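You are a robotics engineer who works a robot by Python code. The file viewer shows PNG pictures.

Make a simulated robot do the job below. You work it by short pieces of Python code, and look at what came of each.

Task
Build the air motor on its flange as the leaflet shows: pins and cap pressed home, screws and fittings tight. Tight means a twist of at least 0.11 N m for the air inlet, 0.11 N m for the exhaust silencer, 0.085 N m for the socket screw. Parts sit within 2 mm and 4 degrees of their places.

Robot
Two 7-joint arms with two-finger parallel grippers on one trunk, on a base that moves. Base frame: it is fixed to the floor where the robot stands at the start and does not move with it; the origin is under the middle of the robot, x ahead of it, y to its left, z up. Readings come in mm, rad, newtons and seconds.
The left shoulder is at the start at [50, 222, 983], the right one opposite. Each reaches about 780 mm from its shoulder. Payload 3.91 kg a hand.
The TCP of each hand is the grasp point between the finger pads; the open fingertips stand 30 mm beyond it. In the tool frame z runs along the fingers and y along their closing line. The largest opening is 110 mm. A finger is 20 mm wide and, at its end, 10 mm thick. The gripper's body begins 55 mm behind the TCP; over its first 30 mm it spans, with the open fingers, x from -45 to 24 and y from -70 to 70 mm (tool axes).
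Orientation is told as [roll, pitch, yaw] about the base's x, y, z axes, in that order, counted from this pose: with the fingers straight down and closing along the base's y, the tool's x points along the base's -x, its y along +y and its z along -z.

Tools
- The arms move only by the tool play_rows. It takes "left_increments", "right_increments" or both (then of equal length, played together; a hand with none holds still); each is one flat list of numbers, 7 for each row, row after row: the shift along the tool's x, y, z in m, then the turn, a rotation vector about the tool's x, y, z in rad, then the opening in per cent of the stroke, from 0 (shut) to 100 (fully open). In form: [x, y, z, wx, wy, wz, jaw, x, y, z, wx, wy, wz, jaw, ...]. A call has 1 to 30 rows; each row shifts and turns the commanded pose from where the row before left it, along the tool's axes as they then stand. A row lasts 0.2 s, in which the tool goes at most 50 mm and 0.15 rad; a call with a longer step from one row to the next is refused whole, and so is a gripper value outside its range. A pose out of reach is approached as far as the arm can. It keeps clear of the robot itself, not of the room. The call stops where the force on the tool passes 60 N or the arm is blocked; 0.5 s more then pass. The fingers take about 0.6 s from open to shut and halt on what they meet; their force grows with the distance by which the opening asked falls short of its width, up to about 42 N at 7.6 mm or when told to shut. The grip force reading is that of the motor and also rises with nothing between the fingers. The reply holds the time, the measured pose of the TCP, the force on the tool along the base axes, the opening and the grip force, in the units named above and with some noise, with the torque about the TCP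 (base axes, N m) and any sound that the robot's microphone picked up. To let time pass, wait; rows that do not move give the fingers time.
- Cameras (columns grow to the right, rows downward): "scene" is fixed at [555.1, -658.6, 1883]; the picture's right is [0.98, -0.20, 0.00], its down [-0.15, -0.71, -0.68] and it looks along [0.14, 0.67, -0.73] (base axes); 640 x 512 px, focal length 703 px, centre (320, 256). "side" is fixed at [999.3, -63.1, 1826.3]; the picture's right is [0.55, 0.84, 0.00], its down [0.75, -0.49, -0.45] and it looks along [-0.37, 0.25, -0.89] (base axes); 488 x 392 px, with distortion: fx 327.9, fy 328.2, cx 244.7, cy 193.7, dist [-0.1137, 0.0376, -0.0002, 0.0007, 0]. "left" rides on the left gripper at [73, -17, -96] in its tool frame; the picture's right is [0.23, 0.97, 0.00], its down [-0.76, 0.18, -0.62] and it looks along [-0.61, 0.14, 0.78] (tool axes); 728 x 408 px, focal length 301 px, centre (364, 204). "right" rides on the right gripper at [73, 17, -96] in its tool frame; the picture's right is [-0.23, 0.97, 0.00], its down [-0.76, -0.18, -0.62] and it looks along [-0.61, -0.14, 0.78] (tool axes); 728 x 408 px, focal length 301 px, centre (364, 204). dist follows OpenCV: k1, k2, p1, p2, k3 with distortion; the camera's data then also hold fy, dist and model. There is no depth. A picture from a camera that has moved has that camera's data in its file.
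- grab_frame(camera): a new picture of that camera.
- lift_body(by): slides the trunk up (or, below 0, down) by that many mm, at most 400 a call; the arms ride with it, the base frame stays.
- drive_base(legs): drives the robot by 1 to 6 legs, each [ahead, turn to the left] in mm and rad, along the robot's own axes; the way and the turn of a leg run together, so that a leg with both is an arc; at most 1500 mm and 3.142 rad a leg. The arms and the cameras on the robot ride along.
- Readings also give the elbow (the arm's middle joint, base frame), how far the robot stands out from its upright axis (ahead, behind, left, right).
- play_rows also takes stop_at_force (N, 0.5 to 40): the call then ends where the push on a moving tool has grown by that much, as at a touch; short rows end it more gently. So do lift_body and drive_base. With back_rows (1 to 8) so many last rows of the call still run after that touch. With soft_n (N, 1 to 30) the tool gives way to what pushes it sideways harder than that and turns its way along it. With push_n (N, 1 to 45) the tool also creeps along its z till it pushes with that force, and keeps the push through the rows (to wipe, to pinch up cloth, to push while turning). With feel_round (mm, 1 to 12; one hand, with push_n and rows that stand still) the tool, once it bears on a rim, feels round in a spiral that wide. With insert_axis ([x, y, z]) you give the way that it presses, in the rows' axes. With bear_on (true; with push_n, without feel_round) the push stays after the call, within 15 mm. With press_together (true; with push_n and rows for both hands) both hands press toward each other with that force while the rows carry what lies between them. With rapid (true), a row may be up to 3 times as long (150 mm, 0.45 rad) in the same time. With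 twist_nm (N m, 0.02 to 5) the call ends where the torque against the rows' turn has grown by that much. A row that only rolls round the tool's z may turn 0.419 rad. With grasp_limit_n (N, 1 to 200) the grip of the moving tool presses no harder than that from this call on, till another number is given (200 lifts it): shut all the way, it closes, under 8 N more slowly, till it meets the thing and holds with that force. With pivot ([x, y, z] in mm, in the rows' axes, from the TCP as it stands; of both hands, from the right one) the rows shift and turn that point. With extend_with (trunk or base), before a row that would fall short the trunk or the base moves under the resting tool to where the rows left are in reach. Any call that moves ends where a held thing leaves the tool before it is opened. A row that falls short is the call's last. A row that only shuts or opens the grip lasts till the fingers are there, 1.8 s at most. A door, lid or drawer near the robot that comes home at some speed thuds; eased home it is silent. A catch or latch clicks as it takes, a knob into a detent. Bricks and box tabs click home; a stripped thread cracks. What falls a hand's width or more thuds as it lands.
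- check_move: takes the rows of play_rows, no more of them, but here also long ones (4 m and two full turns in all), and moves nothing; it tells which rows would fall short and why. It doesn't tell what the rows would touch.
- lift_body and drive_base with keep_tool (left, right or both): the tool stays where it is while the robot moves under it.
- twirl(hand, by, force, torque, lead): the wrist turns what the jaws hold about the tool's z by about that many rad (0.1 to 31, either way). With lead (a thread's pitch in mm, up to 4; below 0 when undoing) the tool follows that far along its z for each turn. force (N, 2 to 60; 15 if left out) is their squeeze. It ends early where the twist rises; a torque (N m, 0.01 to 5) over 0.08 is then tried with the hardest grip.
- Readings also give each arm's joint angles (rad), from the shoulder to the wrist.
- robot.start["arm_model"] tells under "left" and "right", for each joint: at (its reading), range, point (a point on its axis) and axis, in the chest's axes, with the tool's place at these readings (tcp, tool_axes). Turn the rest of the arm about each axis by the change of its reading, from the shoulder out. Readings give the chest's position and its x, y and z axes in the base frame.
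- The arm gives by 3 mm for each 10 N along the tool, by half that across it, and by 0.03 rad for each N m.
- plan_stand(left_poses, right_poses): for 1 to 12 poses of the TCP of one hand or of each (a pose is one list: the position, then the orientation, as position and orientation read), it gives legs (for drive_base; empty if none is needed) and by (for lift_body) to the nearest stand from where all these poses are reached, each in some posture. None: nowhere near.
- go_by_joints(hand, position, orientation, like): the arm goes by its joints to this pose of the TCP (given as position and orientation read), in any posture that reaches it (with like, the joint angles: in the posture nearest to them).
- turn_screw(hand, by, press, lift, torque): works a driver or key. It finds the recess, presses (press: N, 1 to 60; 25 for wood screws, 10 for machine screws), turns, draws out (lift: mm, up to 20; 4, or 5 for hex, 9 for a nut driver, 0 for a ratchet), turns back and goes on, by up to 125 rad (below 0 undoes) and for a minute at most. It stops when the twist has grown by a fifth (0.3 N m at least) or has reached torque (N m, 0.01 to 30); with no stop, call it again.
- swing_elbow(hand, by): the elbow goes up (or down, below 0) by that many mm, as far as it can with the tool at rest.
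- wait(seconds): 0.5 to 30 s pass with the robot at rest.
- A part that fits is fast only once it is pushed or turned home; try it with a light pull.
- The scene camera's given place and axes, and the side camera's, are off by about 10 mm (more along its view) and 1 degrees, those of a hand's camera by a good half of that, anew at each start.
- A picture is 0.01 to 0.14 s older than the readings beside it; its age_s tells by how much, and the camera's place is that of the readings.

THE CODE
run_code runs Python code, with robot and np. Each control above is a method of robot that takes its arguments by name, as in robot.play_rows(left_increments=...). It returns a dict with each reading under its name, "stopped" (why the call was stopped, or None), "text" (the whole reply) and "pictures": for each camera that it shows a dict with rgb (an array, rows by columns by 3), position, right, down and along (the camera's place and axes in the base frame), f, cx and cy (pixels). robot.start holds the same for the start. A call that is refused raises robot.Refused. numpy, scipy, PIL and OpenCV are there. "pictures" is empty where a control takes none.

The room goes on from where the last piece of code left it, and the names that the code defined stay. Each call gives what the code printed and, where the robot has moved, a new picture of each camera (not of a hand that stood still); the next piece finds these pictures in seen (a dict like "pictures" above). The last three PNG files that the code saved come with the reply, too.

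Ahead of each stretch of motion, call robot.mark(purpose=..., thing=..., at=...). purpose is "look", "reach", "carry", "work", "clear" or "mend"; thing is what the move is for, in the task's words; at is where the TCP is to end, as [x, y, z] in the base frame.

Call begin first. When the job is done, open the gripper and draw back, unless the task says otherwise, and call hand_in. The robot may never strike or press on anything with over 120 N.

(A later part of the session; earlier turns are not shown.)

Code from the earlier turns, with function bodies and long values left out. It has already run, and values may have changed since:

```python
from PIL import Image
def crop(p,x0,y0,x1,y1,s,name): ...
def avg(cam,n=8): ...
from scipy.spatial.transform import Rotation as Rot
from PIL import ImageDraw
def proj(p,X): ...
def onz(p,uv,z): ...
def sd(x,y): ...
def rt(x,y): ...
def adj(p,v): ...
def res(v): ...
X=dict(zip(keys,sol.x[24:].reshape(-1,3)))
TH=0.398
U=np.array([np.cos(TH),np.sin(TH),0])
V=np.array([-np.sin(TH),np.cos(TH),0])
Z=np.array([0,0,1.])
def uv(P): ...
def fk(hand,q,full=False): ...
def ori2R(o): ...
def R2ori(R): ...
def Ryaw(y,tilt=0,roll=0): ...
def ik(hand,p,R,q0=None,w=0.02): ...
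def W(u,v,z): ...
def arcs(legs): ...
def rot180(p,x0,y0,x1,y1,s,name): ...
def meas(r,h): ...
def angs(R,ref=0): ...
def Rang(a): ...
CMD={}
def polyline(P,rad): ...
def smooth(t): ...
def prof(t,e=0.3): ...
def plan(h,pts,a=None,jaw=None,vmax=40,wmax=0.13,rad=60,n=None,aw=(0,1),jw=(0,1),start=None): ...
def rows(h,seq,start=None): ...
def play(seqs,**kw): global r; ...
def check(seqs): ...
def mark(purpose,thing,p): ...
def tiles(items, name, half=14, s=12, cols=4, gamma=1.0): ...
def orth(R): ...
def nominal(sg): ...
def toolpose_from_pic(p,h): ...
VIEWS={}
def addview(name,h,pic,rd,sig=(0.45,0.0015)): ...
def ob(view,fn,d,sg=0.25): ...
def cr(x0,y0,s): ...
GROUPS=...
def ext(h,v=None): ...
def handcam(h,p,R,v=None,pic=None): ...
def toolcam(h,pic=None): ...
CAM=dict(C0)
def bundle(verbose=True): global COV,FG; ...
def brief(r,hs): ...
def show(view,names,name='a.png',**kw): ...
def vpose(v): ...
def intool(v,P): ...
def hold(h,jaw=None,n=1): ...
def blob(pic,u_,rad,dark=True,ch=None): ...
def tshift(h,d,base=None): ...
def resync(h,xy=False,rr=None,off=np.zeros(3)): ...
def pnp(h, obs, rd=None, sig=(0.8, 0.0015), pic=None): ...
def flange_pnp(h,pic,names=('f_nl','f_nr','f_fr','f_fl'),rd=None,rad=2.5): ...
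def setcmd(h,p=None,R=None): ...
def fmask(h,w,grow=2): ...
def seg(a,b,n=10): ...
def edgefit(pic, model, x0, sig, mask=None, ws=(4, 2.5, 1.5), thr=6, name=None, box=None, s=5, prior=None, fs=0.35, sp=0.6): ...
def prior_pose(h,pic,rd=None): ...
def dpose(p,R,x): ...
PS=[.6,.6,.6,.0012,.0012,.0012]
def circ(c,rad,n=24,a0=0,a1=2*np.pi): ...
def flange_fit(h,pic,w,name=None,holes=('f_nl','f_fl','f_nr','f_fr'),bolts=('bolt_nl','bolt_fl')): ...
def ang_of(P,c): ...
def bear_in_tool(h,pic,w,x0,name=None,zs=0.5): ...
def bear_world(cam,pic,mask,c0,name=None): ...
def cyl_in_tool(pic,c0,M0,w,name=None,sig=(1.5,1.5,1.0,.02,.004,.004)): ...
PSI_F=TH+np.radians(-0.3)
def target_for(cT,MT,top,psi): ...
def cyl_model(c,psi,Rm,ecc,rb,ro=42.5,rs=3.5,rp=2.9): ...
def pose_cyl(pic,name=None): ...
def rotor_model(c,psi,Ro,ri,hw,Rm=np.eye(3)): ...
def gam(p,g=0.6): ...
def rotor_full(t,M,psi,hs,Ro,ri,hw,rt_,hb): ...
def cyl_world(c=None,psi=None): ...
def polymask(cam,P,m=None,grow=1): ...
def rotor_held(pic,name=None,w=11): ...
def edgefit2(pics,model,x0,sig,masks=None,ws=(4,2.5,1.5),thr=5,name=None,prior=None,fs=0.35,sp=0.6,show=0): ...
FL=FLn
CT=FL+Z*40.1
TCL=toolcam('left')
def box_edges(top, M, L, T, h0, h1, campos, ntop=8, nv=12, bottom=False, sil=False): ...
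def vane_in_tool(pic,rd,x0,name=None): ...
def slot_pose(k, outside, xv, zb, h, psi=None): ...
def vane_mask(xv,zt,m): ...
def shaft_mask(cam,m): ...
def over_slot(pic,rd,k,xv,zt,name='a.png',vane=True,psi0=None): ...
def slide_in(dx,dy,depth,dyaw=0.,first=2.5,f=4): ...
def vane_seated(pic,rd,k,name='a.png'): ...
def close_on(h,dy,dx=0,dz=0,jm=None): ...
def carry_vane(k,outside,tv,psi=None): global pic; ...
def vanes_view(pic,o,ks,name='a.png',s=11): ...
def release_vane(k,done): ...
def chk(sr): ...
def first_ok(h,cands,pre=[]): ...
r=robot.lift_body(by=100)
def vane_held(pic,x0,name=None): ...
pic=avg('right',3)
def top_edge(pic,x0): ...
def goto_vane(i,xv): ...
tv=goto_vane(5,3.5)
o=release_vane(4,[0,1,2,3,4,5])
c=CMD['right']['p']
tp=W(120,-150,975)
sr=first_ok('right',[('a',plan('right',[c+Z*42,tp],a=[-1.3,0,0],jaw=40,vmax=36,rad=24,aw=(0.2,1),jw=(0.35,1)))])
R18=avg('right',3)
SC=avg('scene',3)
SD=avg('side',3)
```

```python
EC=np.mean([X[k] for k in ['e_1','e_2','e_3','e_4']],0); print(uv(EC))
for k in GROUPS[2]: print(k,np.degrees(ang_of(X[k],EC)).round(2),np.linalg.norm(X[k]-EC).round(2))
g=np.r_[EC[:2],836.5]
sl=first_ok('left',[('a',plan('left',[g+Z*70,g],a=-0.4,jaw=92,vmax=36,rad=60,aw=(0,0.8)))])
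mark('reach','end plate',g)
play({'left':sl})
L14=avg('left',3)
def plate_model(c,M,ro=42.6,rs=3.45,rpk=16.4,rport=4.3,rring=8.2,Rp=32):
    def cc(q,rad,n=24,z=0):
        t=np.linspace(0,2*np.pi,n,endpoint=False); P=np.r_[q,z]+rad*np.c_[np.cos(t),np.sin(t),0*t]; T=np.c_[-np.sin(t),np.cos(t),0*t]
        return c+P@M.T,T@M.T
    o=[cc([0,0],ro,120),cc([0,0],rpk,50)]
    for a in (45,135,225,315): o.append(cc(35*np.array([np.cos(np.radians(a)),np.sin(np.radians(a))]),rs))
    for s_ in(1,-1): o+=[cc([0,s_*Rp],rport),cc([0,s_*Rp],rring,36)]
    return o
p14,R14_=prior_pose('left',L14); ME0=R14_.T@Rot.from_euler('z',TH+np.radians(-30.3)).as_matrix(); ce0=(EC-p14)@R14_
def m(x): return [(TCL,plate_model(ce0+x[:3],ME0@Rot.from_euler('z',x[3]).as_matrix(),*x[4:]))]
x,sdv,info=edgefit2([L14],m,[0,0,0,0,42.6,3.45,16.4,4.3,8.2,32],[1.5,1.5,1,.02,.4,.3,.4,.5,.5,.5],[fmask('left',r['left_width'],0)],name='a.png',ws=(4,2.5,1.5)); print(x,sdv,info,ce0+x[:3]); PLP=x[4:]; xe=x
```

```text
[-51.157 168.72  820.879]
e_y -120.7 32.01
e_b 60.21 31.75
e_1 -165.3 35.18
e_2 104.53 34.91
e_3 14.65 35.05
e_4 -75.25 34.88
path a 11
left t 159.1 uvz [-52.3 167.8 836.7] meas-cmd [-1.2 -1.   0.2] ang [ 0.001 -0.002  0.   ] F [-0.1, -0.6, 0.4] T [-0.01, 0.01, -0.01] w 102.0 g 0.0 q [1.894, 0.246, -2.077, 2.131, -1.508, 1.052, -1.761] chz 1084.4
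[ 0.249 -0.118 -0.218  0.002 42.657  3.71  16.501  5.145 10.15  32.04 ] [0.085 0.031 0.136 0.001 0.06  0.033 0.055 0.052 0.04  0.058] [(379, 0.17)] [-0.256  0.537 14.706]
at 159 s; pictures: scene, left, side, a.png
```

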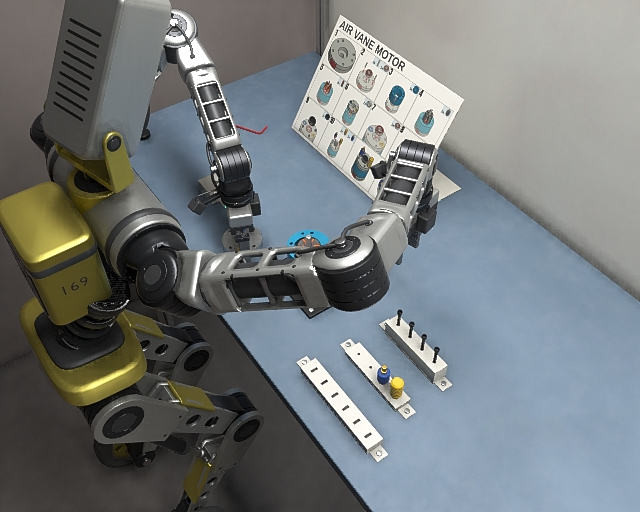

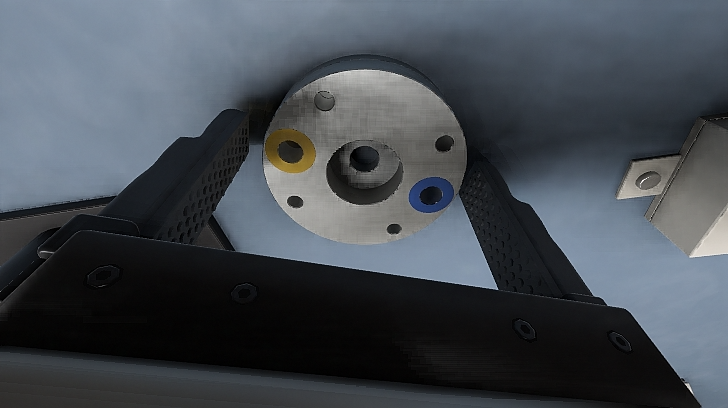

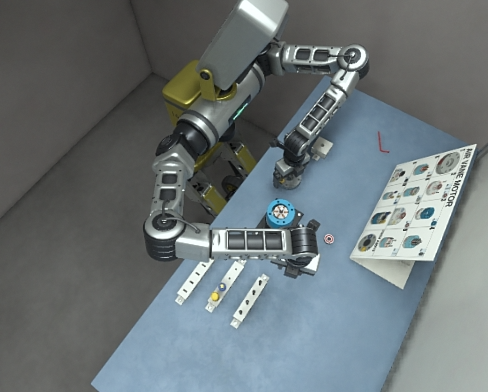

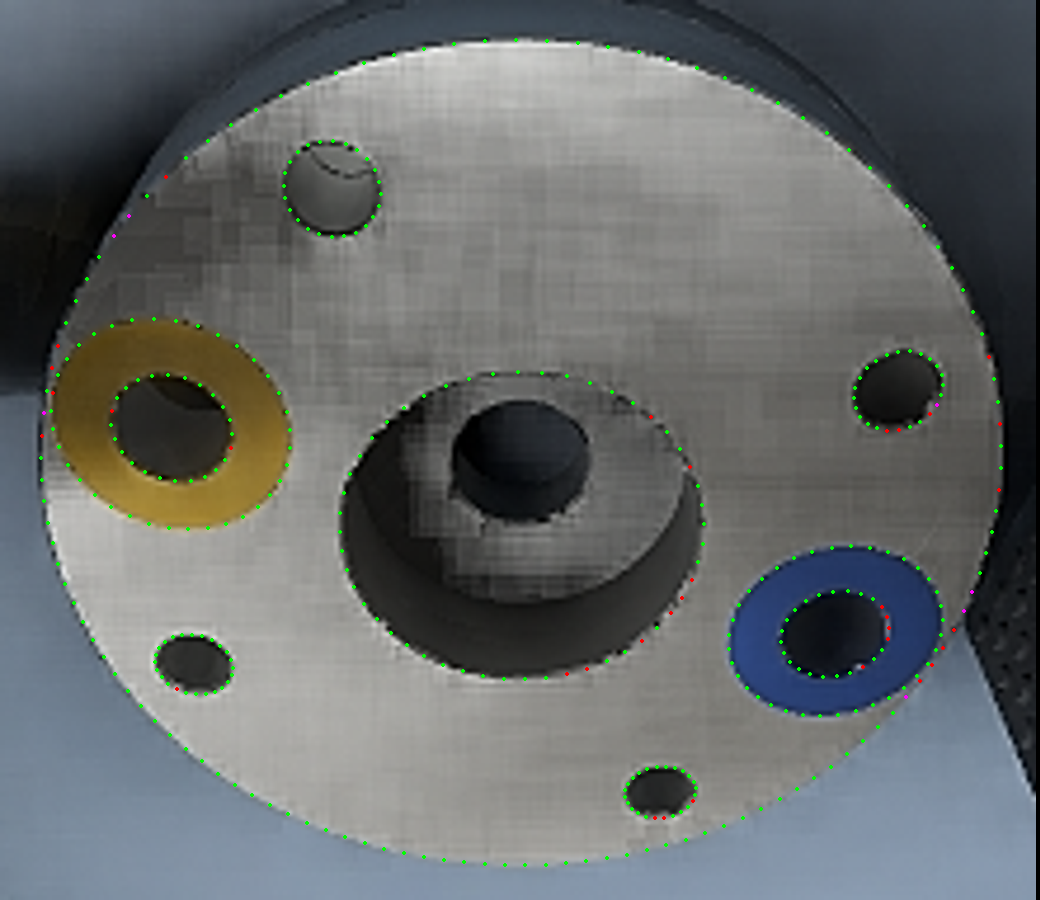

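```python
ce=ce0+xe[:3]; ME=ME0@Rot.from_euler('z',xe[3]).as_matrix()
def m(x):
    a=np.linspace(0,2*np.pi,30,endpoint=False); cc=lambda d,rad,aa: (ce-ME[:,2]*d+rad*np.c_[np.cos(aa),np.sin(aa),0*aa],np.c_[-np.sin(aa),np.cos(aa),0*aa])
    return [(TCL,[cc(x[0],x[1],a),cc(x[2],x[3],np.linspace(-.6,.6,20))])]
print(edgefit2([gam(L14)],m,[15,6.9,21.5,43.2],[3,.3,2,.1],None,name='b.png',ws=(4,2.5,1.5),thr=2))
play({'left':close_on('left',0.45)})
L15=avg('left',3)
def plate_in_tool(pic,w,name=None):
    def m(x): return [(TCL,plate_model(ce+x[:3],ME@Rot.from_rotvec([x[4],x[5],x[3]]).as_matrix(),*PLP))]
    x,sdv,info=edgefit2([pic],m,np.zeros(6),[1.5,1.5,.5,.02,.004,.004],[fmask('left',w,0)],name=name,ws=(3,2,1.5)); print('plate',x,info,ce+x[:3])
    return ce+x[:3],ME@Rot.from_rotvec([x[4],x[5],x[3]]).as_matrix()
cP,MP=plate_in_tool(L15,r['left_width'])
tp,Rw=target_for(cP,MP,CT+Z*(24+4.5+21.5),PSI_F+0.002); print(uv(tp),angs(Rw,0))
c=CMD['left']['p']; aP=angs(Rw,0); aP[1:]=0
sl=first_ok('left',[('a',plan('left',[c+Z*135,tp+Z*14,tp],a=aP,vmax=30,rad=60,aw=(0.15,0.9)))])
print([uv(s['p']).round().tolist() for s in sl])
```

```text
(array([13.367,  6.868, 19.717, 43.141]), array([0.169, 0.066, 0.563, 0.091]), [(49, 0.19)])
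left t 160.0 uvz [-52.2 167.9 836.6] meas-cmd [-1.  -0.8  0.1] ang [ 0.001 -0.002  0.   ] F [-0.5, 0.9, -0.4] T [-0.1, -0.08, 0.01] w 85.7 g 42.5 q [1.894, 0.246, -2.079, 2.131, -1.508, 1.052, -1.761] chz 1084.4
>> None {'left_mean force': [-0.02, -0.02, 0.03], 'right_mean force': [0.01, -0.08, 0.03]}
plate [-0.021 -0.606 -0.067  0.001  0.001 -0.001] [(346, 0.19)] [-0.277 -0.069 14.639]
[  5.647  -1.369 974.803] [ 0.124 -0.003 -0.001]
path a 15
[[-51.0, 169.0, 840.0], [-51.0, 169.0, 849.0], [-51.0, 169.0, 865.0], [-51.0, 169.0, 887.0], [-51.0, 169.0, 915.0], [-49.0, 163.0, 943.0], [-44.0, 146.0, 965.0], [-35.0, 121.0, 976.0], [-26.0, 94.0, 979.0], [-17.0, 67.0, 982.0], [-8.0, 41.0, 984.0], [-1.0, 20.0, 985.0], [4.0, 5.0, 984.0], [6.0, -1.0, 978.0], [6.0, -1.0, 975.0]]
at 160 s; pictures: scene, left, side, b.png
```

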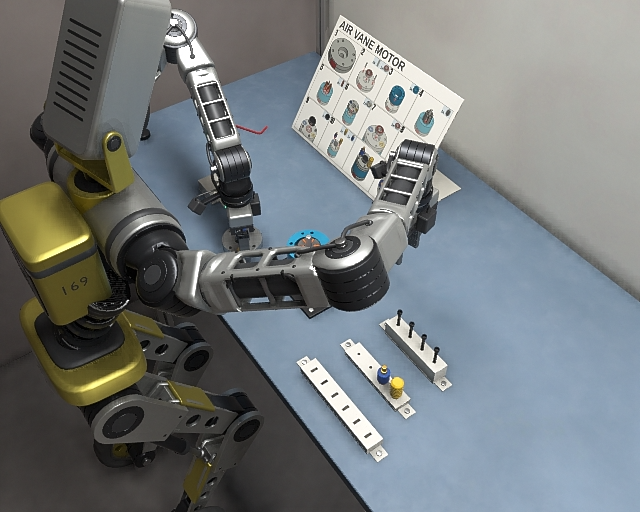

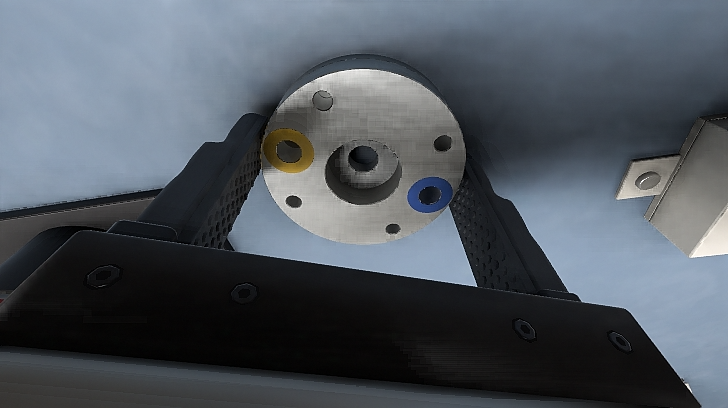

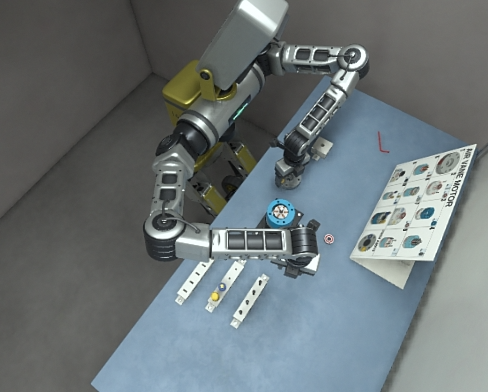

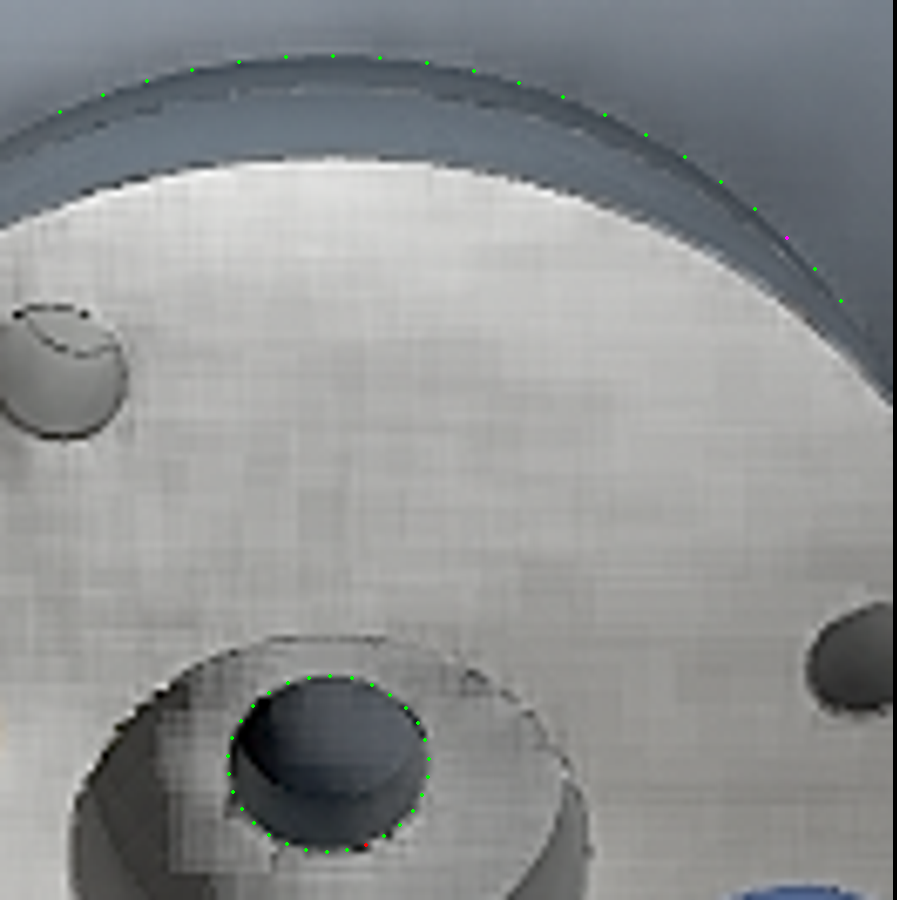

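```python
mark('carry','end plate',tp-Z*29)
play({'left':sl})
L16=avg('left',3)
cP,MP=plate_in_tool(L16,r['left_width'])
p0,R0_=prior_pose('left',L16)
I=Image.fromarray(gam(L16,.7)['rgb'][:260,180:560]).resize((1520,1040),Image.BICUBIC); D=ImageDraw.Draw(I)
cam=handcam('left',p0,R0_)
for P in [c[0] for c in cyl_world()]+[circ(X[k],4.37)[0] for k in GROUPS[0]]+[circ(FL,43.2,120)[0],circ(CT+Z*24,5)[0]]:
    for a in (proj(cam,P)-[180,0])*4: D.ellipse([a[0]-1,a[1]-1,a[0]+1,a[1]+1],fill='lime')
I.save('a.png')
```

```text
left t 163.4 uvz [  6.4  -4.  975. ] meas-cmd [ 0.7 -2.7  0.2] ang [-0.     0.001 -0.002] F [-0.4, -0.3, -3.7] T [-0.03, 0.02, -0.01] w 85.8 g 41.8 q [2.072, -0.222, -1.824, 1.361, -1.002, 1.349, -1.571] chz 1084.5
plate [-0.046 -0.624 -0.091  0.     0.001 -0.002] [(346, 0.12)] [-0.303 -0.088 14.615]
at 163 s; pictures: scene, left, side, a.png
```

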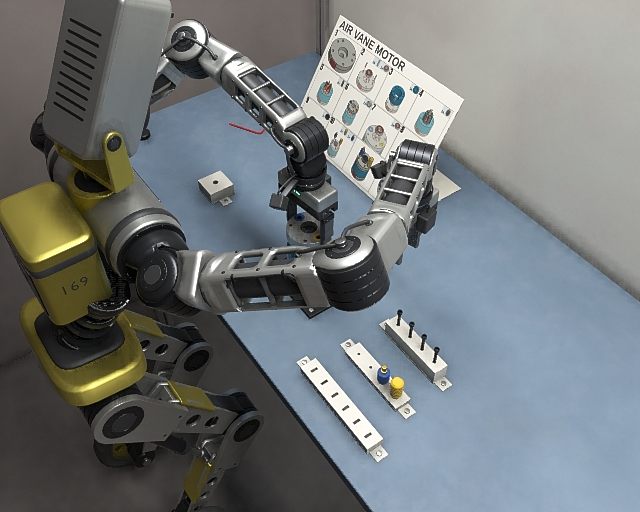

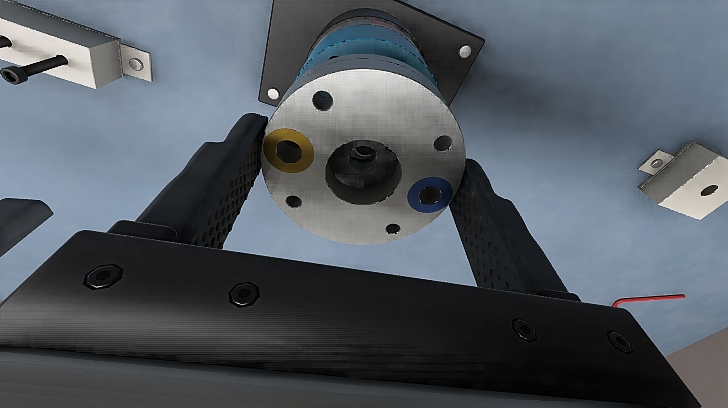

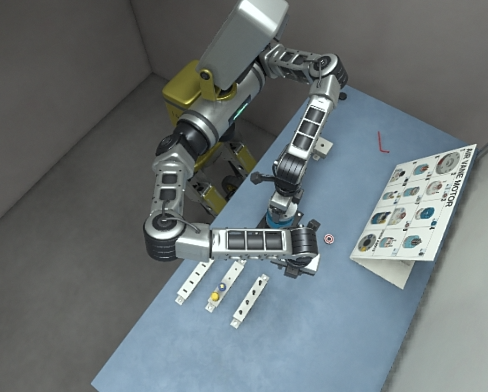

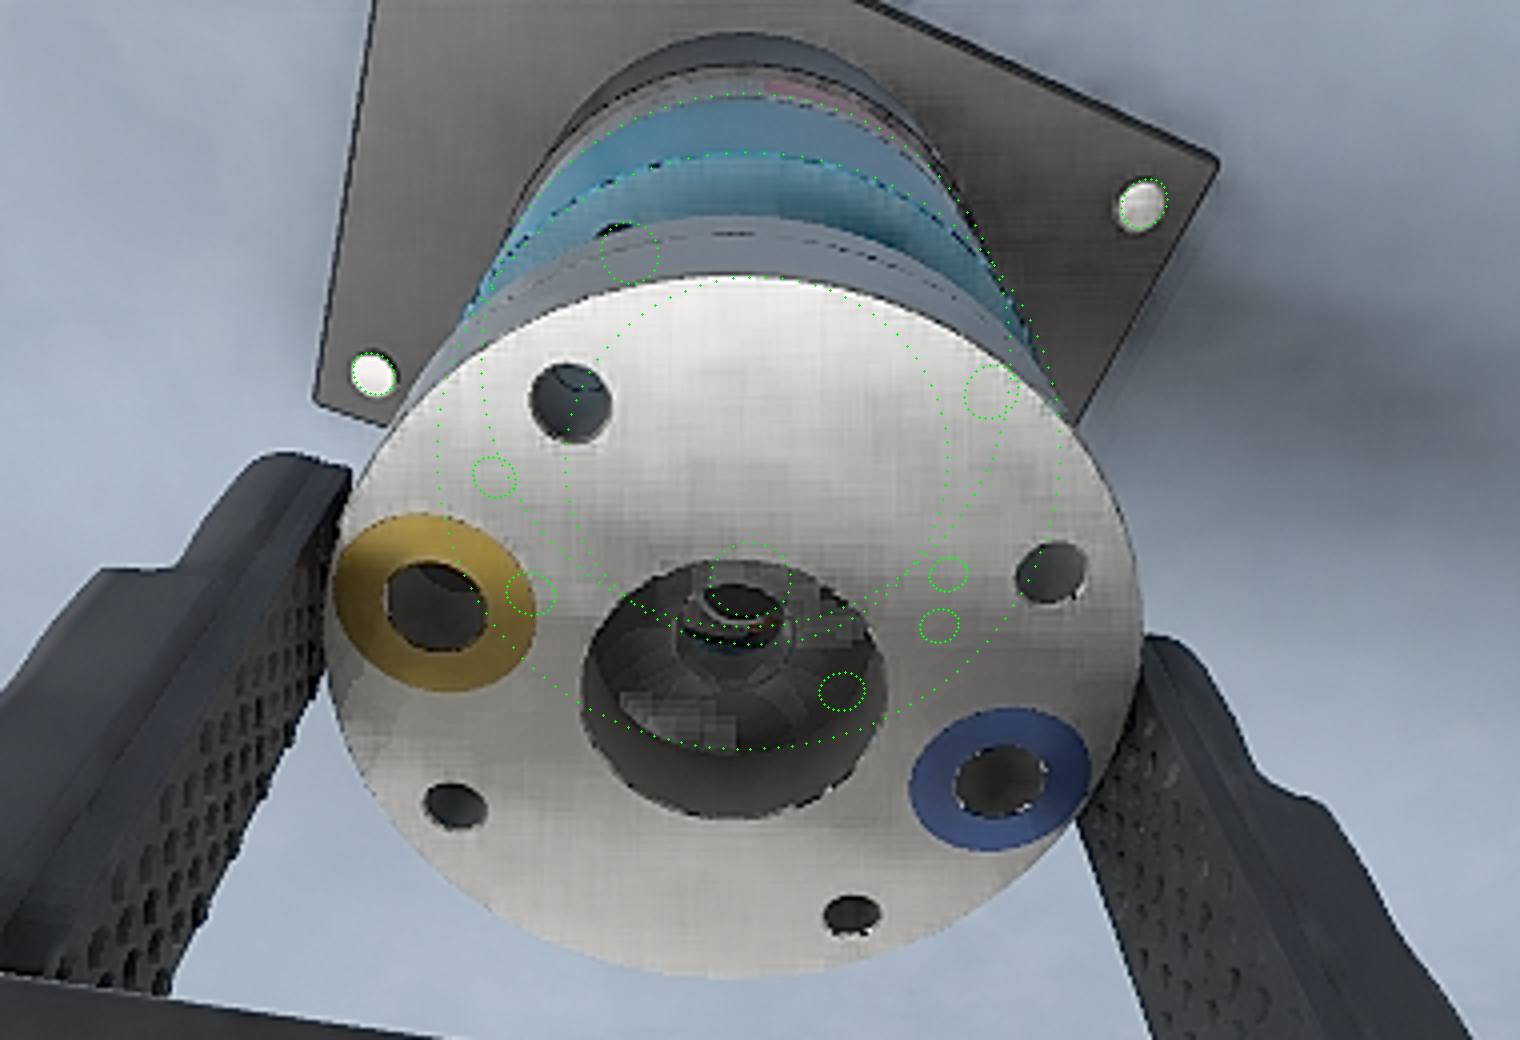

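```python
def plate_pose(pic,w,name=None):
    cP,MP=plate_in_tool(pic,w)
    p0,R0_=prior_pose('left',pic); cam=handcam('left',p0,R0_)
    a=np.linspace(0,2*np.pi,40); Pp=np.vstack([cP-MP[:,2]*d+43.4*np.c_[np.cos(a),np.sin(a),0*a] for d in(0,20.5)])
    mk=polymask(TCL,Pp,fmask('left',w,1),1); yw=CMD['left']['a'][0]
    def m(y): return [(handcam('left',*dpose(p0,R0_,y)),[circ(CT,42.68,50,a0=yw+np.pi-0.8,a1=yw+np.pi+0.9),circ(FL,43.15,40,a0=yw+np.pi-0.7,a1=yw+np.pi+0.8)]+[circ(X[k],4.37) for k in ('bolt_nl','bolt_fr')]+[circ(X['sbL'],4.3),circ(X['rot_bolt'],4.3)])]
    y,sdv,info=edgefit2([gam(pic,.8)],m,[0]*6,PS,[mk],name=name,thr=3); print('pose',y,sdv,info)
    p,R=dpose(p0,R0_,y); top=p+R@cP; Mw=R@MP
    print('plate top - cyl top',uv(top)-uv(CT),'axis',Mw[:,2],'psi err',np.arctan2(Mw[1,0],Mw[0,0])-PSI_F-0.002,'pose-cmd',p-CMD['left']['p'])
    return p,R,top,Mw
p,R,top,Mw=plate_pose(L16,r['left_width'],'a.png')
```

```text
plate [-0.046 -0.624 -0.091  0.     0.001 -0.002] [(346, 0.12)] [-0.303 -0.088 14.615]
pose [-0.611  0.353 -0.448 -0.001  0.     0.001] [0.116 0.11  0.205 0.001 0.001 0.001] [(178, 0.41)]
plate top - cyl top [ 0.975 -1.218 49.304] axis [-0.004  0.001  1.   ] psi err -1.5276766556158658e-05 pose-cmd [ 1.296 -0.728 -0.721]
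at 163 s; pictures: a.png
```

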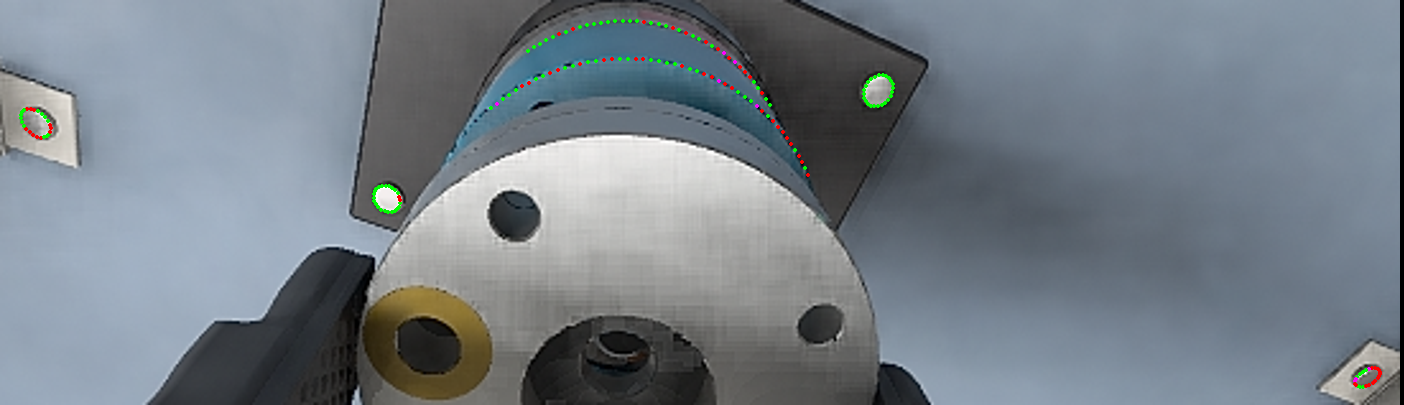

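```python
p0=CMD['left']['p']-U*0.95+V*1.15-Z*2.5
seq=plan('left',[p0],n=2)
seq+=plan('left',[p0-Z*23.5],n=7,start=seq[-1])
play({'left':seq},stop_at_force=6)
L17=avg('left',4)
p,R,top,Mw=plate_pose(L17,r['left_width'],'a.png')
crop(gam(L17,.6),310,120,420,220,10,'b.png')
```

```text
left t 165.5 uvz [  6.1  -1.2 949.2] meas-cmd [ 1.5 -1.   0.4] ang [-0.002 -0.001 -0.002] F [-0.2, 0.5, -3.8] T [-0.03, 0.0, 0.02] w 85.8 g 42.7 q [2.032, -0.225, -1.859, 1.393, -1.038, 1.297, -1.55] chz 1084.5
plate [-0.041 -0.646 -0.087  0.     0.002 -0.001] [(347, 0.11)] [-0.298 -0.11  14.619]
pose [ 0.499 -0.349 -0.641 -0.001 -0.     0.   ] [0.135 0.124 0.185 0.001 0.001 0.001] [(123, 0.32)]
plate top - cyl top [ 0.091  0.385 22.868] axis [-0.003  0.001  1.   ] psi err -0.0023083001576325018 pose-cmd [ 1.181 -0.26  -1.153]
at 166 s; pictures: scene, left, side, a.png, b.png
```

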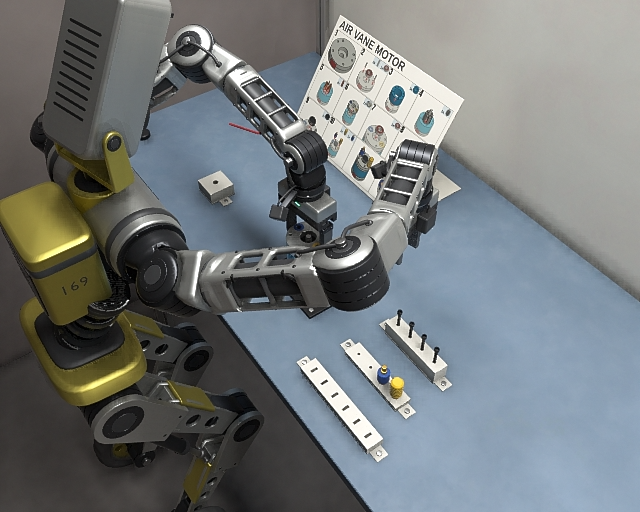

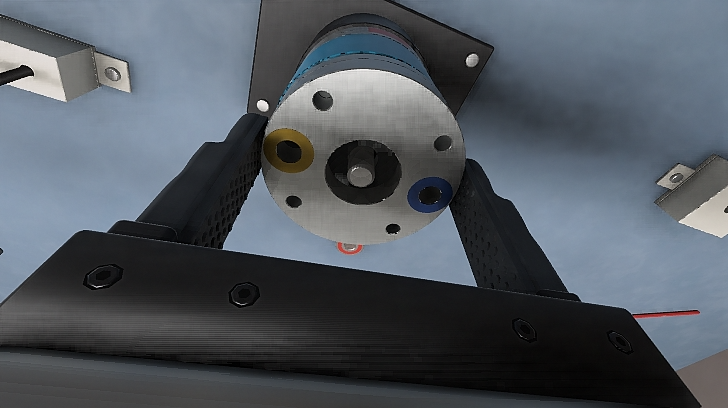

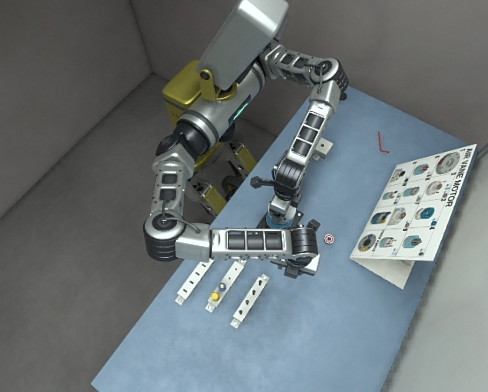

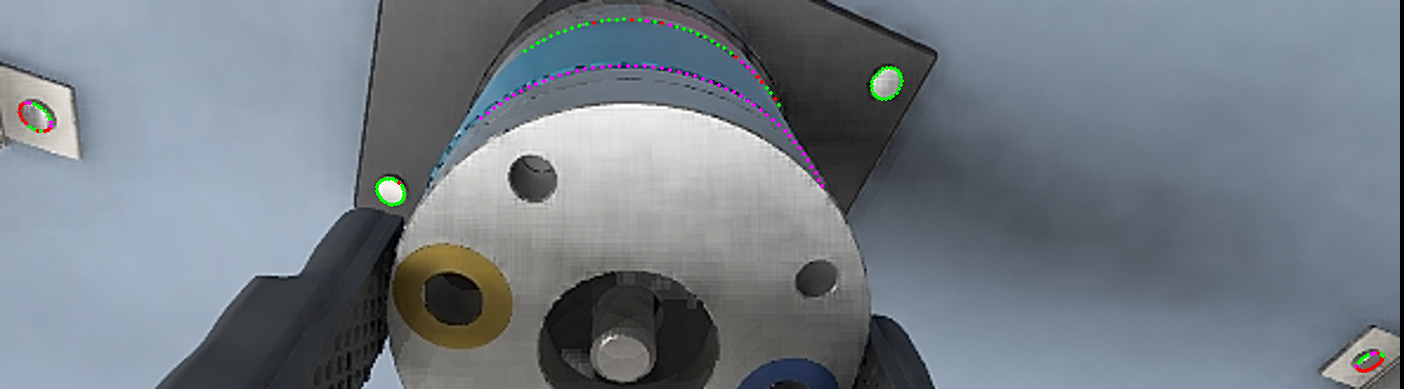

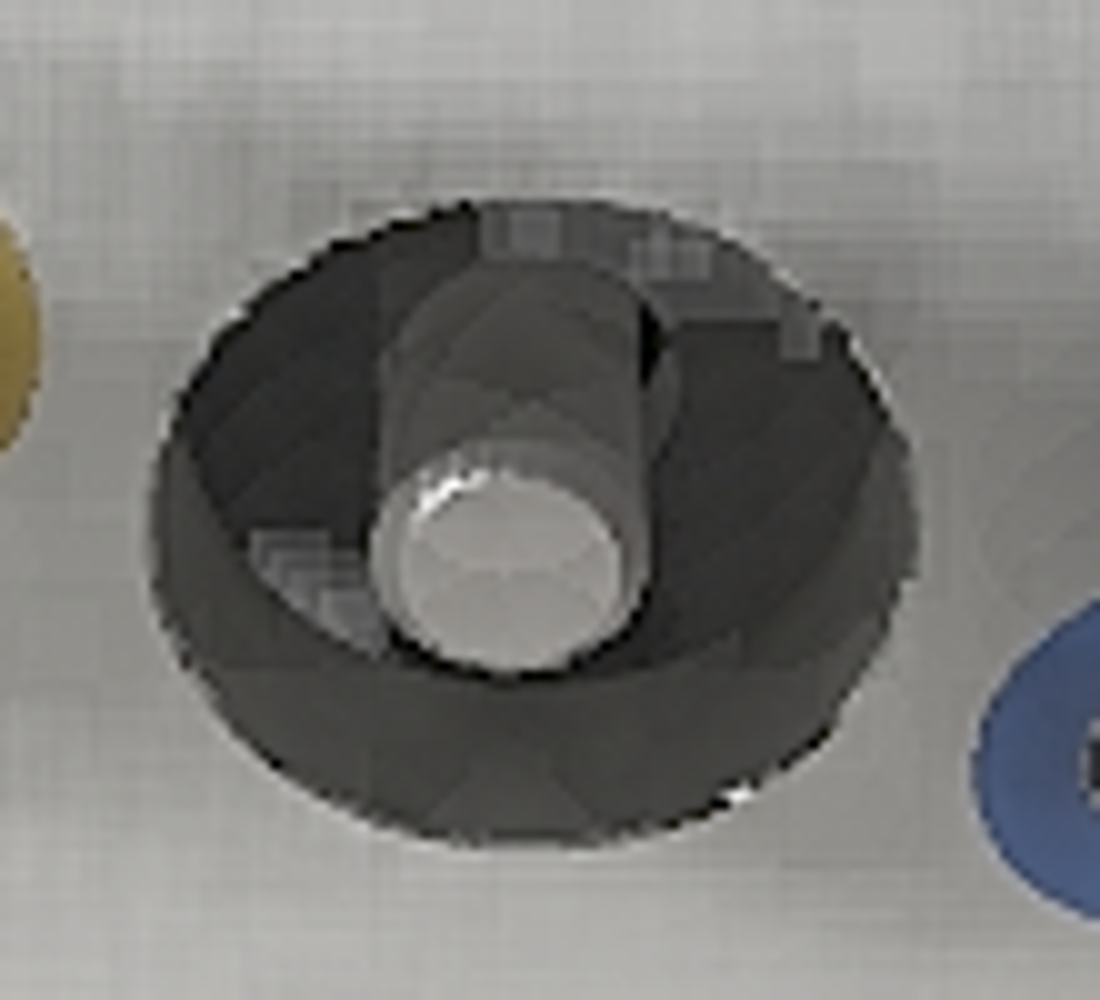

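```python
def shaft_vs_plate(h,pic,p,R,cP,name=None):
    TC=toolcam(h); s0=(CT+Z*23.9-p)@R
    def m(x): return [(TC,[circ(np.r_[x[:2],s0[2]],x[2],40)])]
    x,sdv,info=edgefit2([gam(pic,.7)],m,[s0[0],s0[1],4.85],[1,1,.3],None,name=name,ws=(3,2,1.3),thr=3)
    print('shaft',x,'expected',s0,info,'shaft-plate (tool)',x[:2]-cP[:2]); return x[:2]-cP[:2]
d=shaft_vs_plate('left',L17,p,R,cP,'a.png')
```

```text
shaft [-1.154 -1.233  5.038] expected [-0.159 -0.484 13.588] [(34, 0.18)] shaft-plate (tool) [-0.851 -1.146]
at 166 s; pictures: a.png
```

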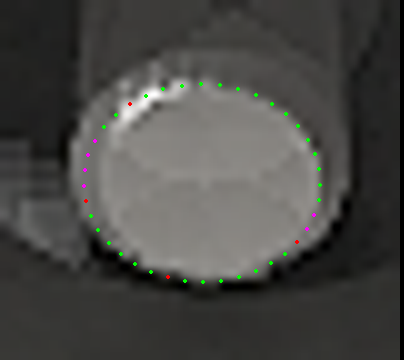

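```python
a=np.linspace(-1.15,1.15,60)
def arc(c,rad,aa): return (c+rad*np.c_[np.cos(aa),np.sin(aa),0*aa],np.c_[-np.sin(aa),np.cos(aa),0*aa])
g17=gam(L17,.6); s=7
I=Image.fromarray(g17['rgb'][15:125,260:470]).resize((210*s,110*s),Image.BICUBIC); I.save('a.png'); D=ImageDraw.Draw(I)
cam=handcam('left',p,R)
for c_,P,col in [(TCL,arc(cP-MP[:,2]*20,43.15,a-0.2)[0],'yellow'),(cam,circ(CT,42.68,150)[0],'lime'),(cam,circ(FL,43.15,150)[0],'red')]:
    for q in (proj(c_,P)-[260,15])*s: D.ellipse([q[0]-1.5,q[1]-1.5,q[0]+1.5,q[1]+1.5],fill=col)
I.save('b.png')
```

```text
at 166 s; pictures: a.png, b.png
```

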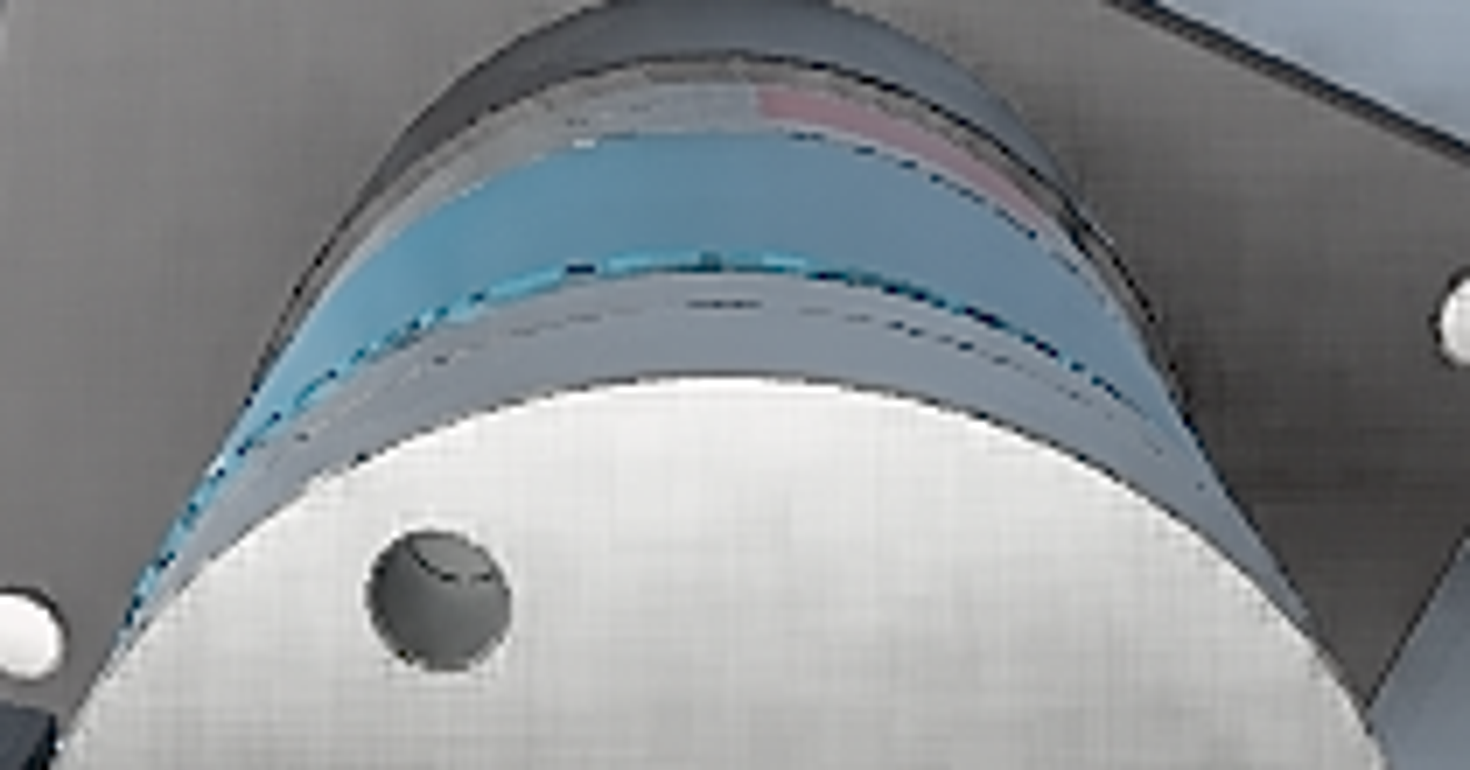

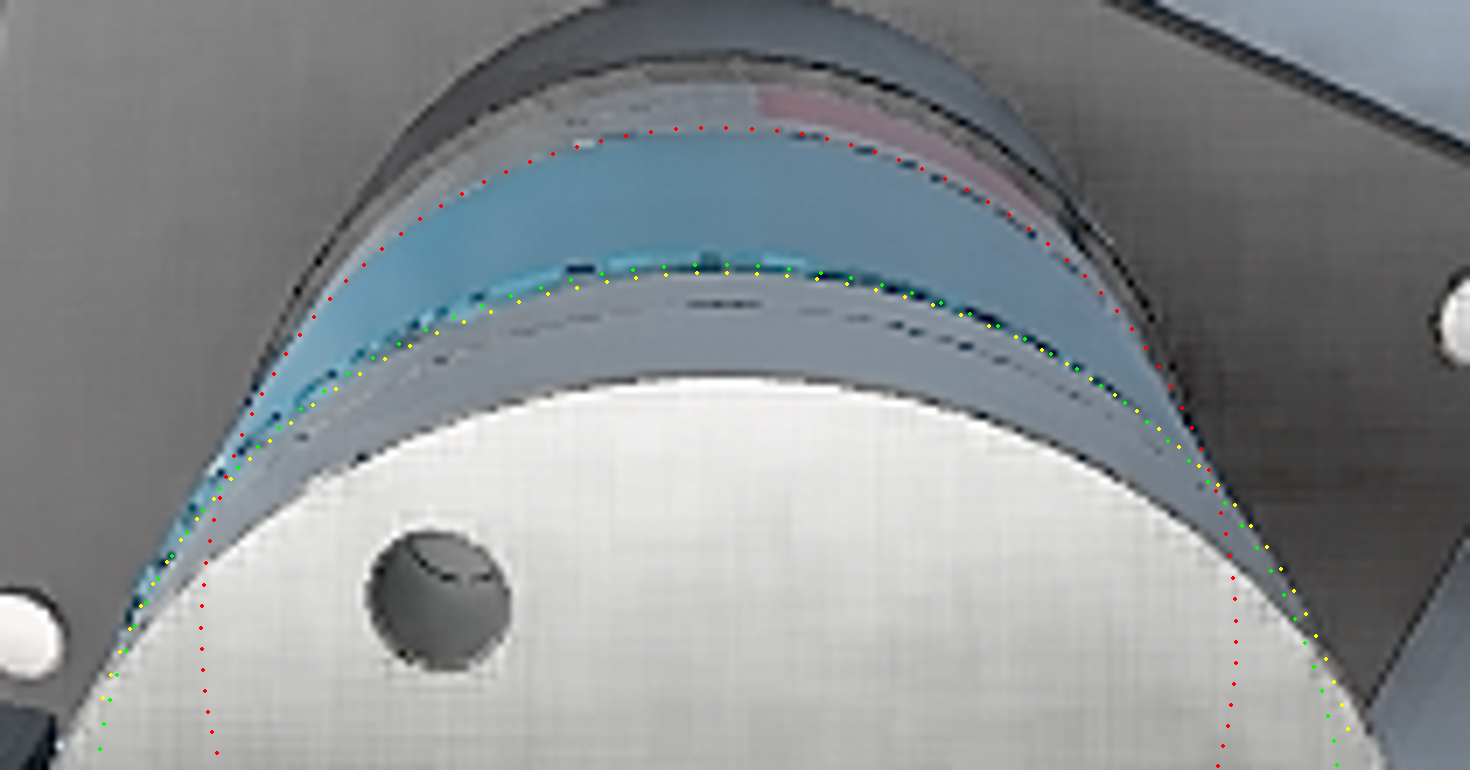

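```python
p0=tshift('left',[-0.1,-1.0,0.5])
seq=plan('left',[p0],n=2)
seq+=plan('left',[p0-Z*4.5],n=3,start=seq[-1])
play({'left':seq},stop_at_force=7)
L18=avg('left',4)
p,R,top,Mw=plate_pose(L18,r['left_width'])
d=shaft_vs_plate('left',L18,p,R,cP,'b.png')
Image.fromarray(gam(L18,.6)['rgb'][15:215,255:475]).resize((220*6,200*6),Image.BICUBIC).save('a.png')
```

```text
left t 167.3 uvz [  6.8  -3.5 945.7] meas-cmd [ 1.9 -2.3  1.9] ang [-0.002 -0.001  0.   ] F [0.2, 0.0, -2.1] T [0.02, 0.01, -0.04] w 85.8 g 41.6 q [2.025, -0.23, -1.862, 1.386, -1.042, 1.297, -1.55] chz 1084.4
>> stopped in row 5 (left hand): the force on the tool changed by as much as was asked; the commanded pose now lies on the row's line, as far along as the tool got {'stopped in row 5 (left hand)': "the force on the tool changed by as much as was asked; the commanded pose now lies on the row's line, as far along as the tool got"}
plate [-0.042 -0.648 -0.094  0.     0.002 -0.001] [(348, 0.19)] [-0.299 -0.112 14.612]
pose [-0.122  0.614 -0.108 -0.     0.001  0.001] [0.122 0.126 0.169 0.001 0.001 0.001] [(127, 0.34)]
plate top - cyl top [ 0.633 -0.88  20.074] axis [-0.001 -0.001  1.   ] psi err -0.0011075762229617574 pose-cmd [ 1.599 -0.422  1.047]
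shaft [-0.671  0.021  4.992] expected [ 0.227  0.836 10.786] [(37, 0.19)] shaft-plate (tool) [-0.368  0.109]
at 167 s; pictures: scene, side, b.png, a.png
```

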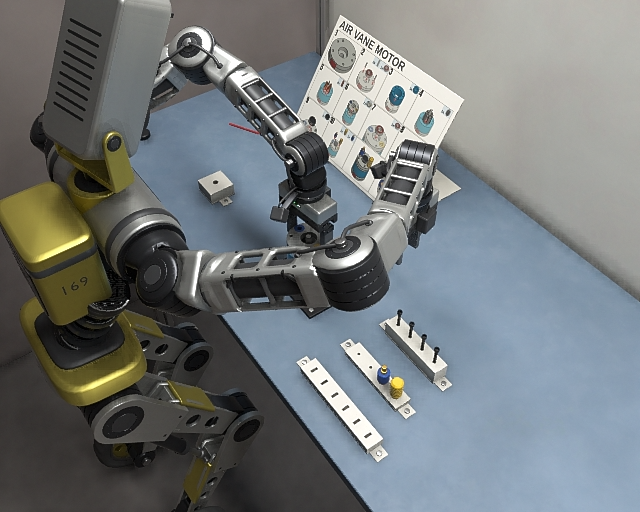

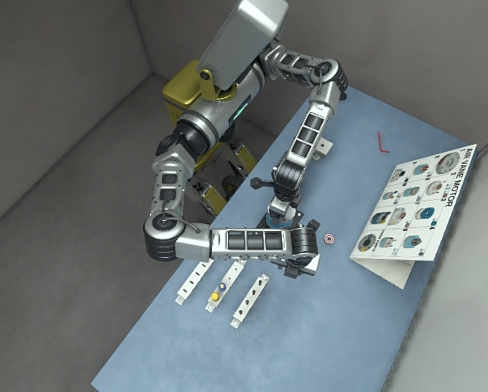

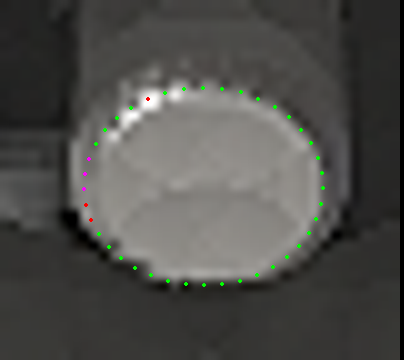

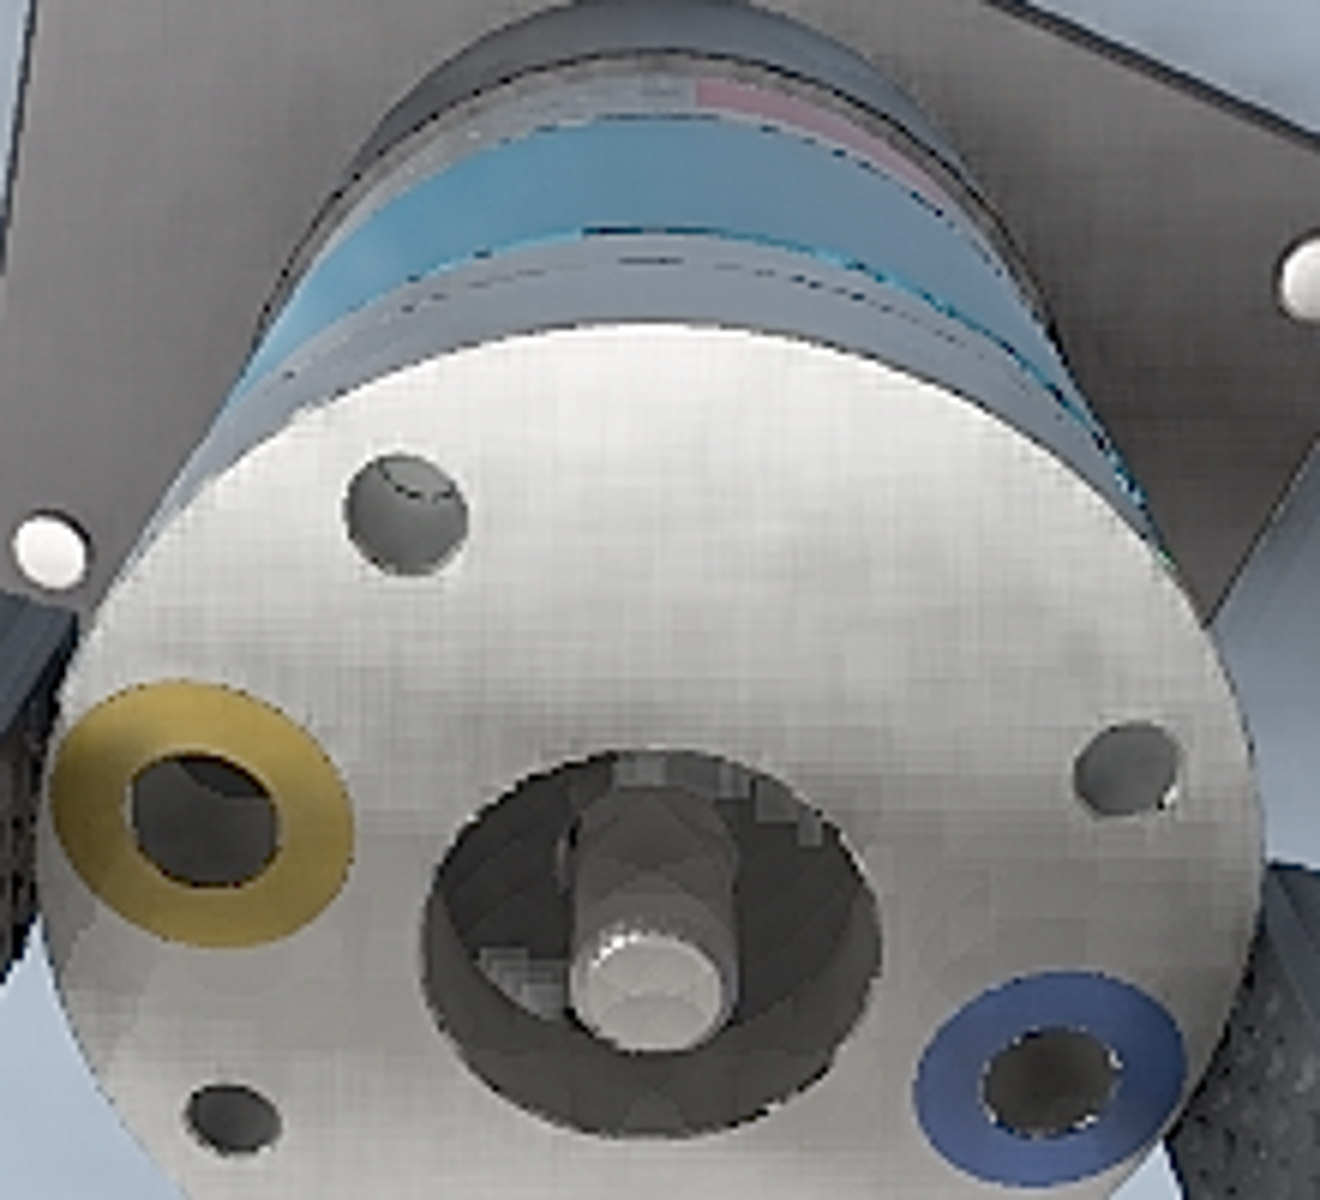

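```python
CMD['left']['p']=p.copy()
ET=CT+Z*20.1
capxy=onz(CAM['side'],sd(912,180),810); print(uv(capxy))
tp=np.r_[capxy[:2],890]
mark('clear','end plate',CMD['left']['p']+Z*45)
play({'left':hold('left',92)})
L19=avg('left',3); rL19=r
c=CMD['left']['p']
sl=first_ok('left',[('a',plan('left',[c+Z*45,tp+Z*90,tp],a=0.9,jaw=50,vmax=44,rad=50,aw=(0.15,1),jw=(0.3,1)))])
mark('reach','cap',np.r_[capxy[:2],835])
play({'left':sl})
L20=avg('left',4); addview('L20','left',L20,r,(0.6,0.0012)); CAM['L20']=handcam('left',VIEWS['L20']['p'],VIEWS['L20']['R'],pic=L20)
crop(gam(L20,.5),300,50,430,170,9,'a.png')
```

```text
[-59.887 636.501 810.   ]
left t 167.9 uvz [  6.9  -3.6 945.8] meas-cmd [ 0.7 -1.4  1. ] ang [-0.002 -0.001  0.   ] F [-0.5, -1.0, -0.1] T [-0.01, 0.0, -0.01] w 101.5 g 0.2 q [2.025, -0.23, -1.862, 1.384, -1.044, 1.297, -1.552] chz 1084.5
>> None {'left_mean force': [-0.05, 0.08, -1.14], 'right_mean force': [-0.02, 0.17, -0.36]}
path a 25
left t 173.3 uvz [-61.7 635.5 890.1] meas-cmd [-1.8 -1.   0.1] ang [ 0.    -0.002  0.007] F [-0.9, -0.2, 0.3] T [0.0, 0.03, 0.0] w 54.5 g 0.1 q [2.143, 1.831, -2.04, 1.936, -1.672, 1.707, -2.115] chz 1085.1
at 173 s; pictures: scene, left, side, a.png
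```

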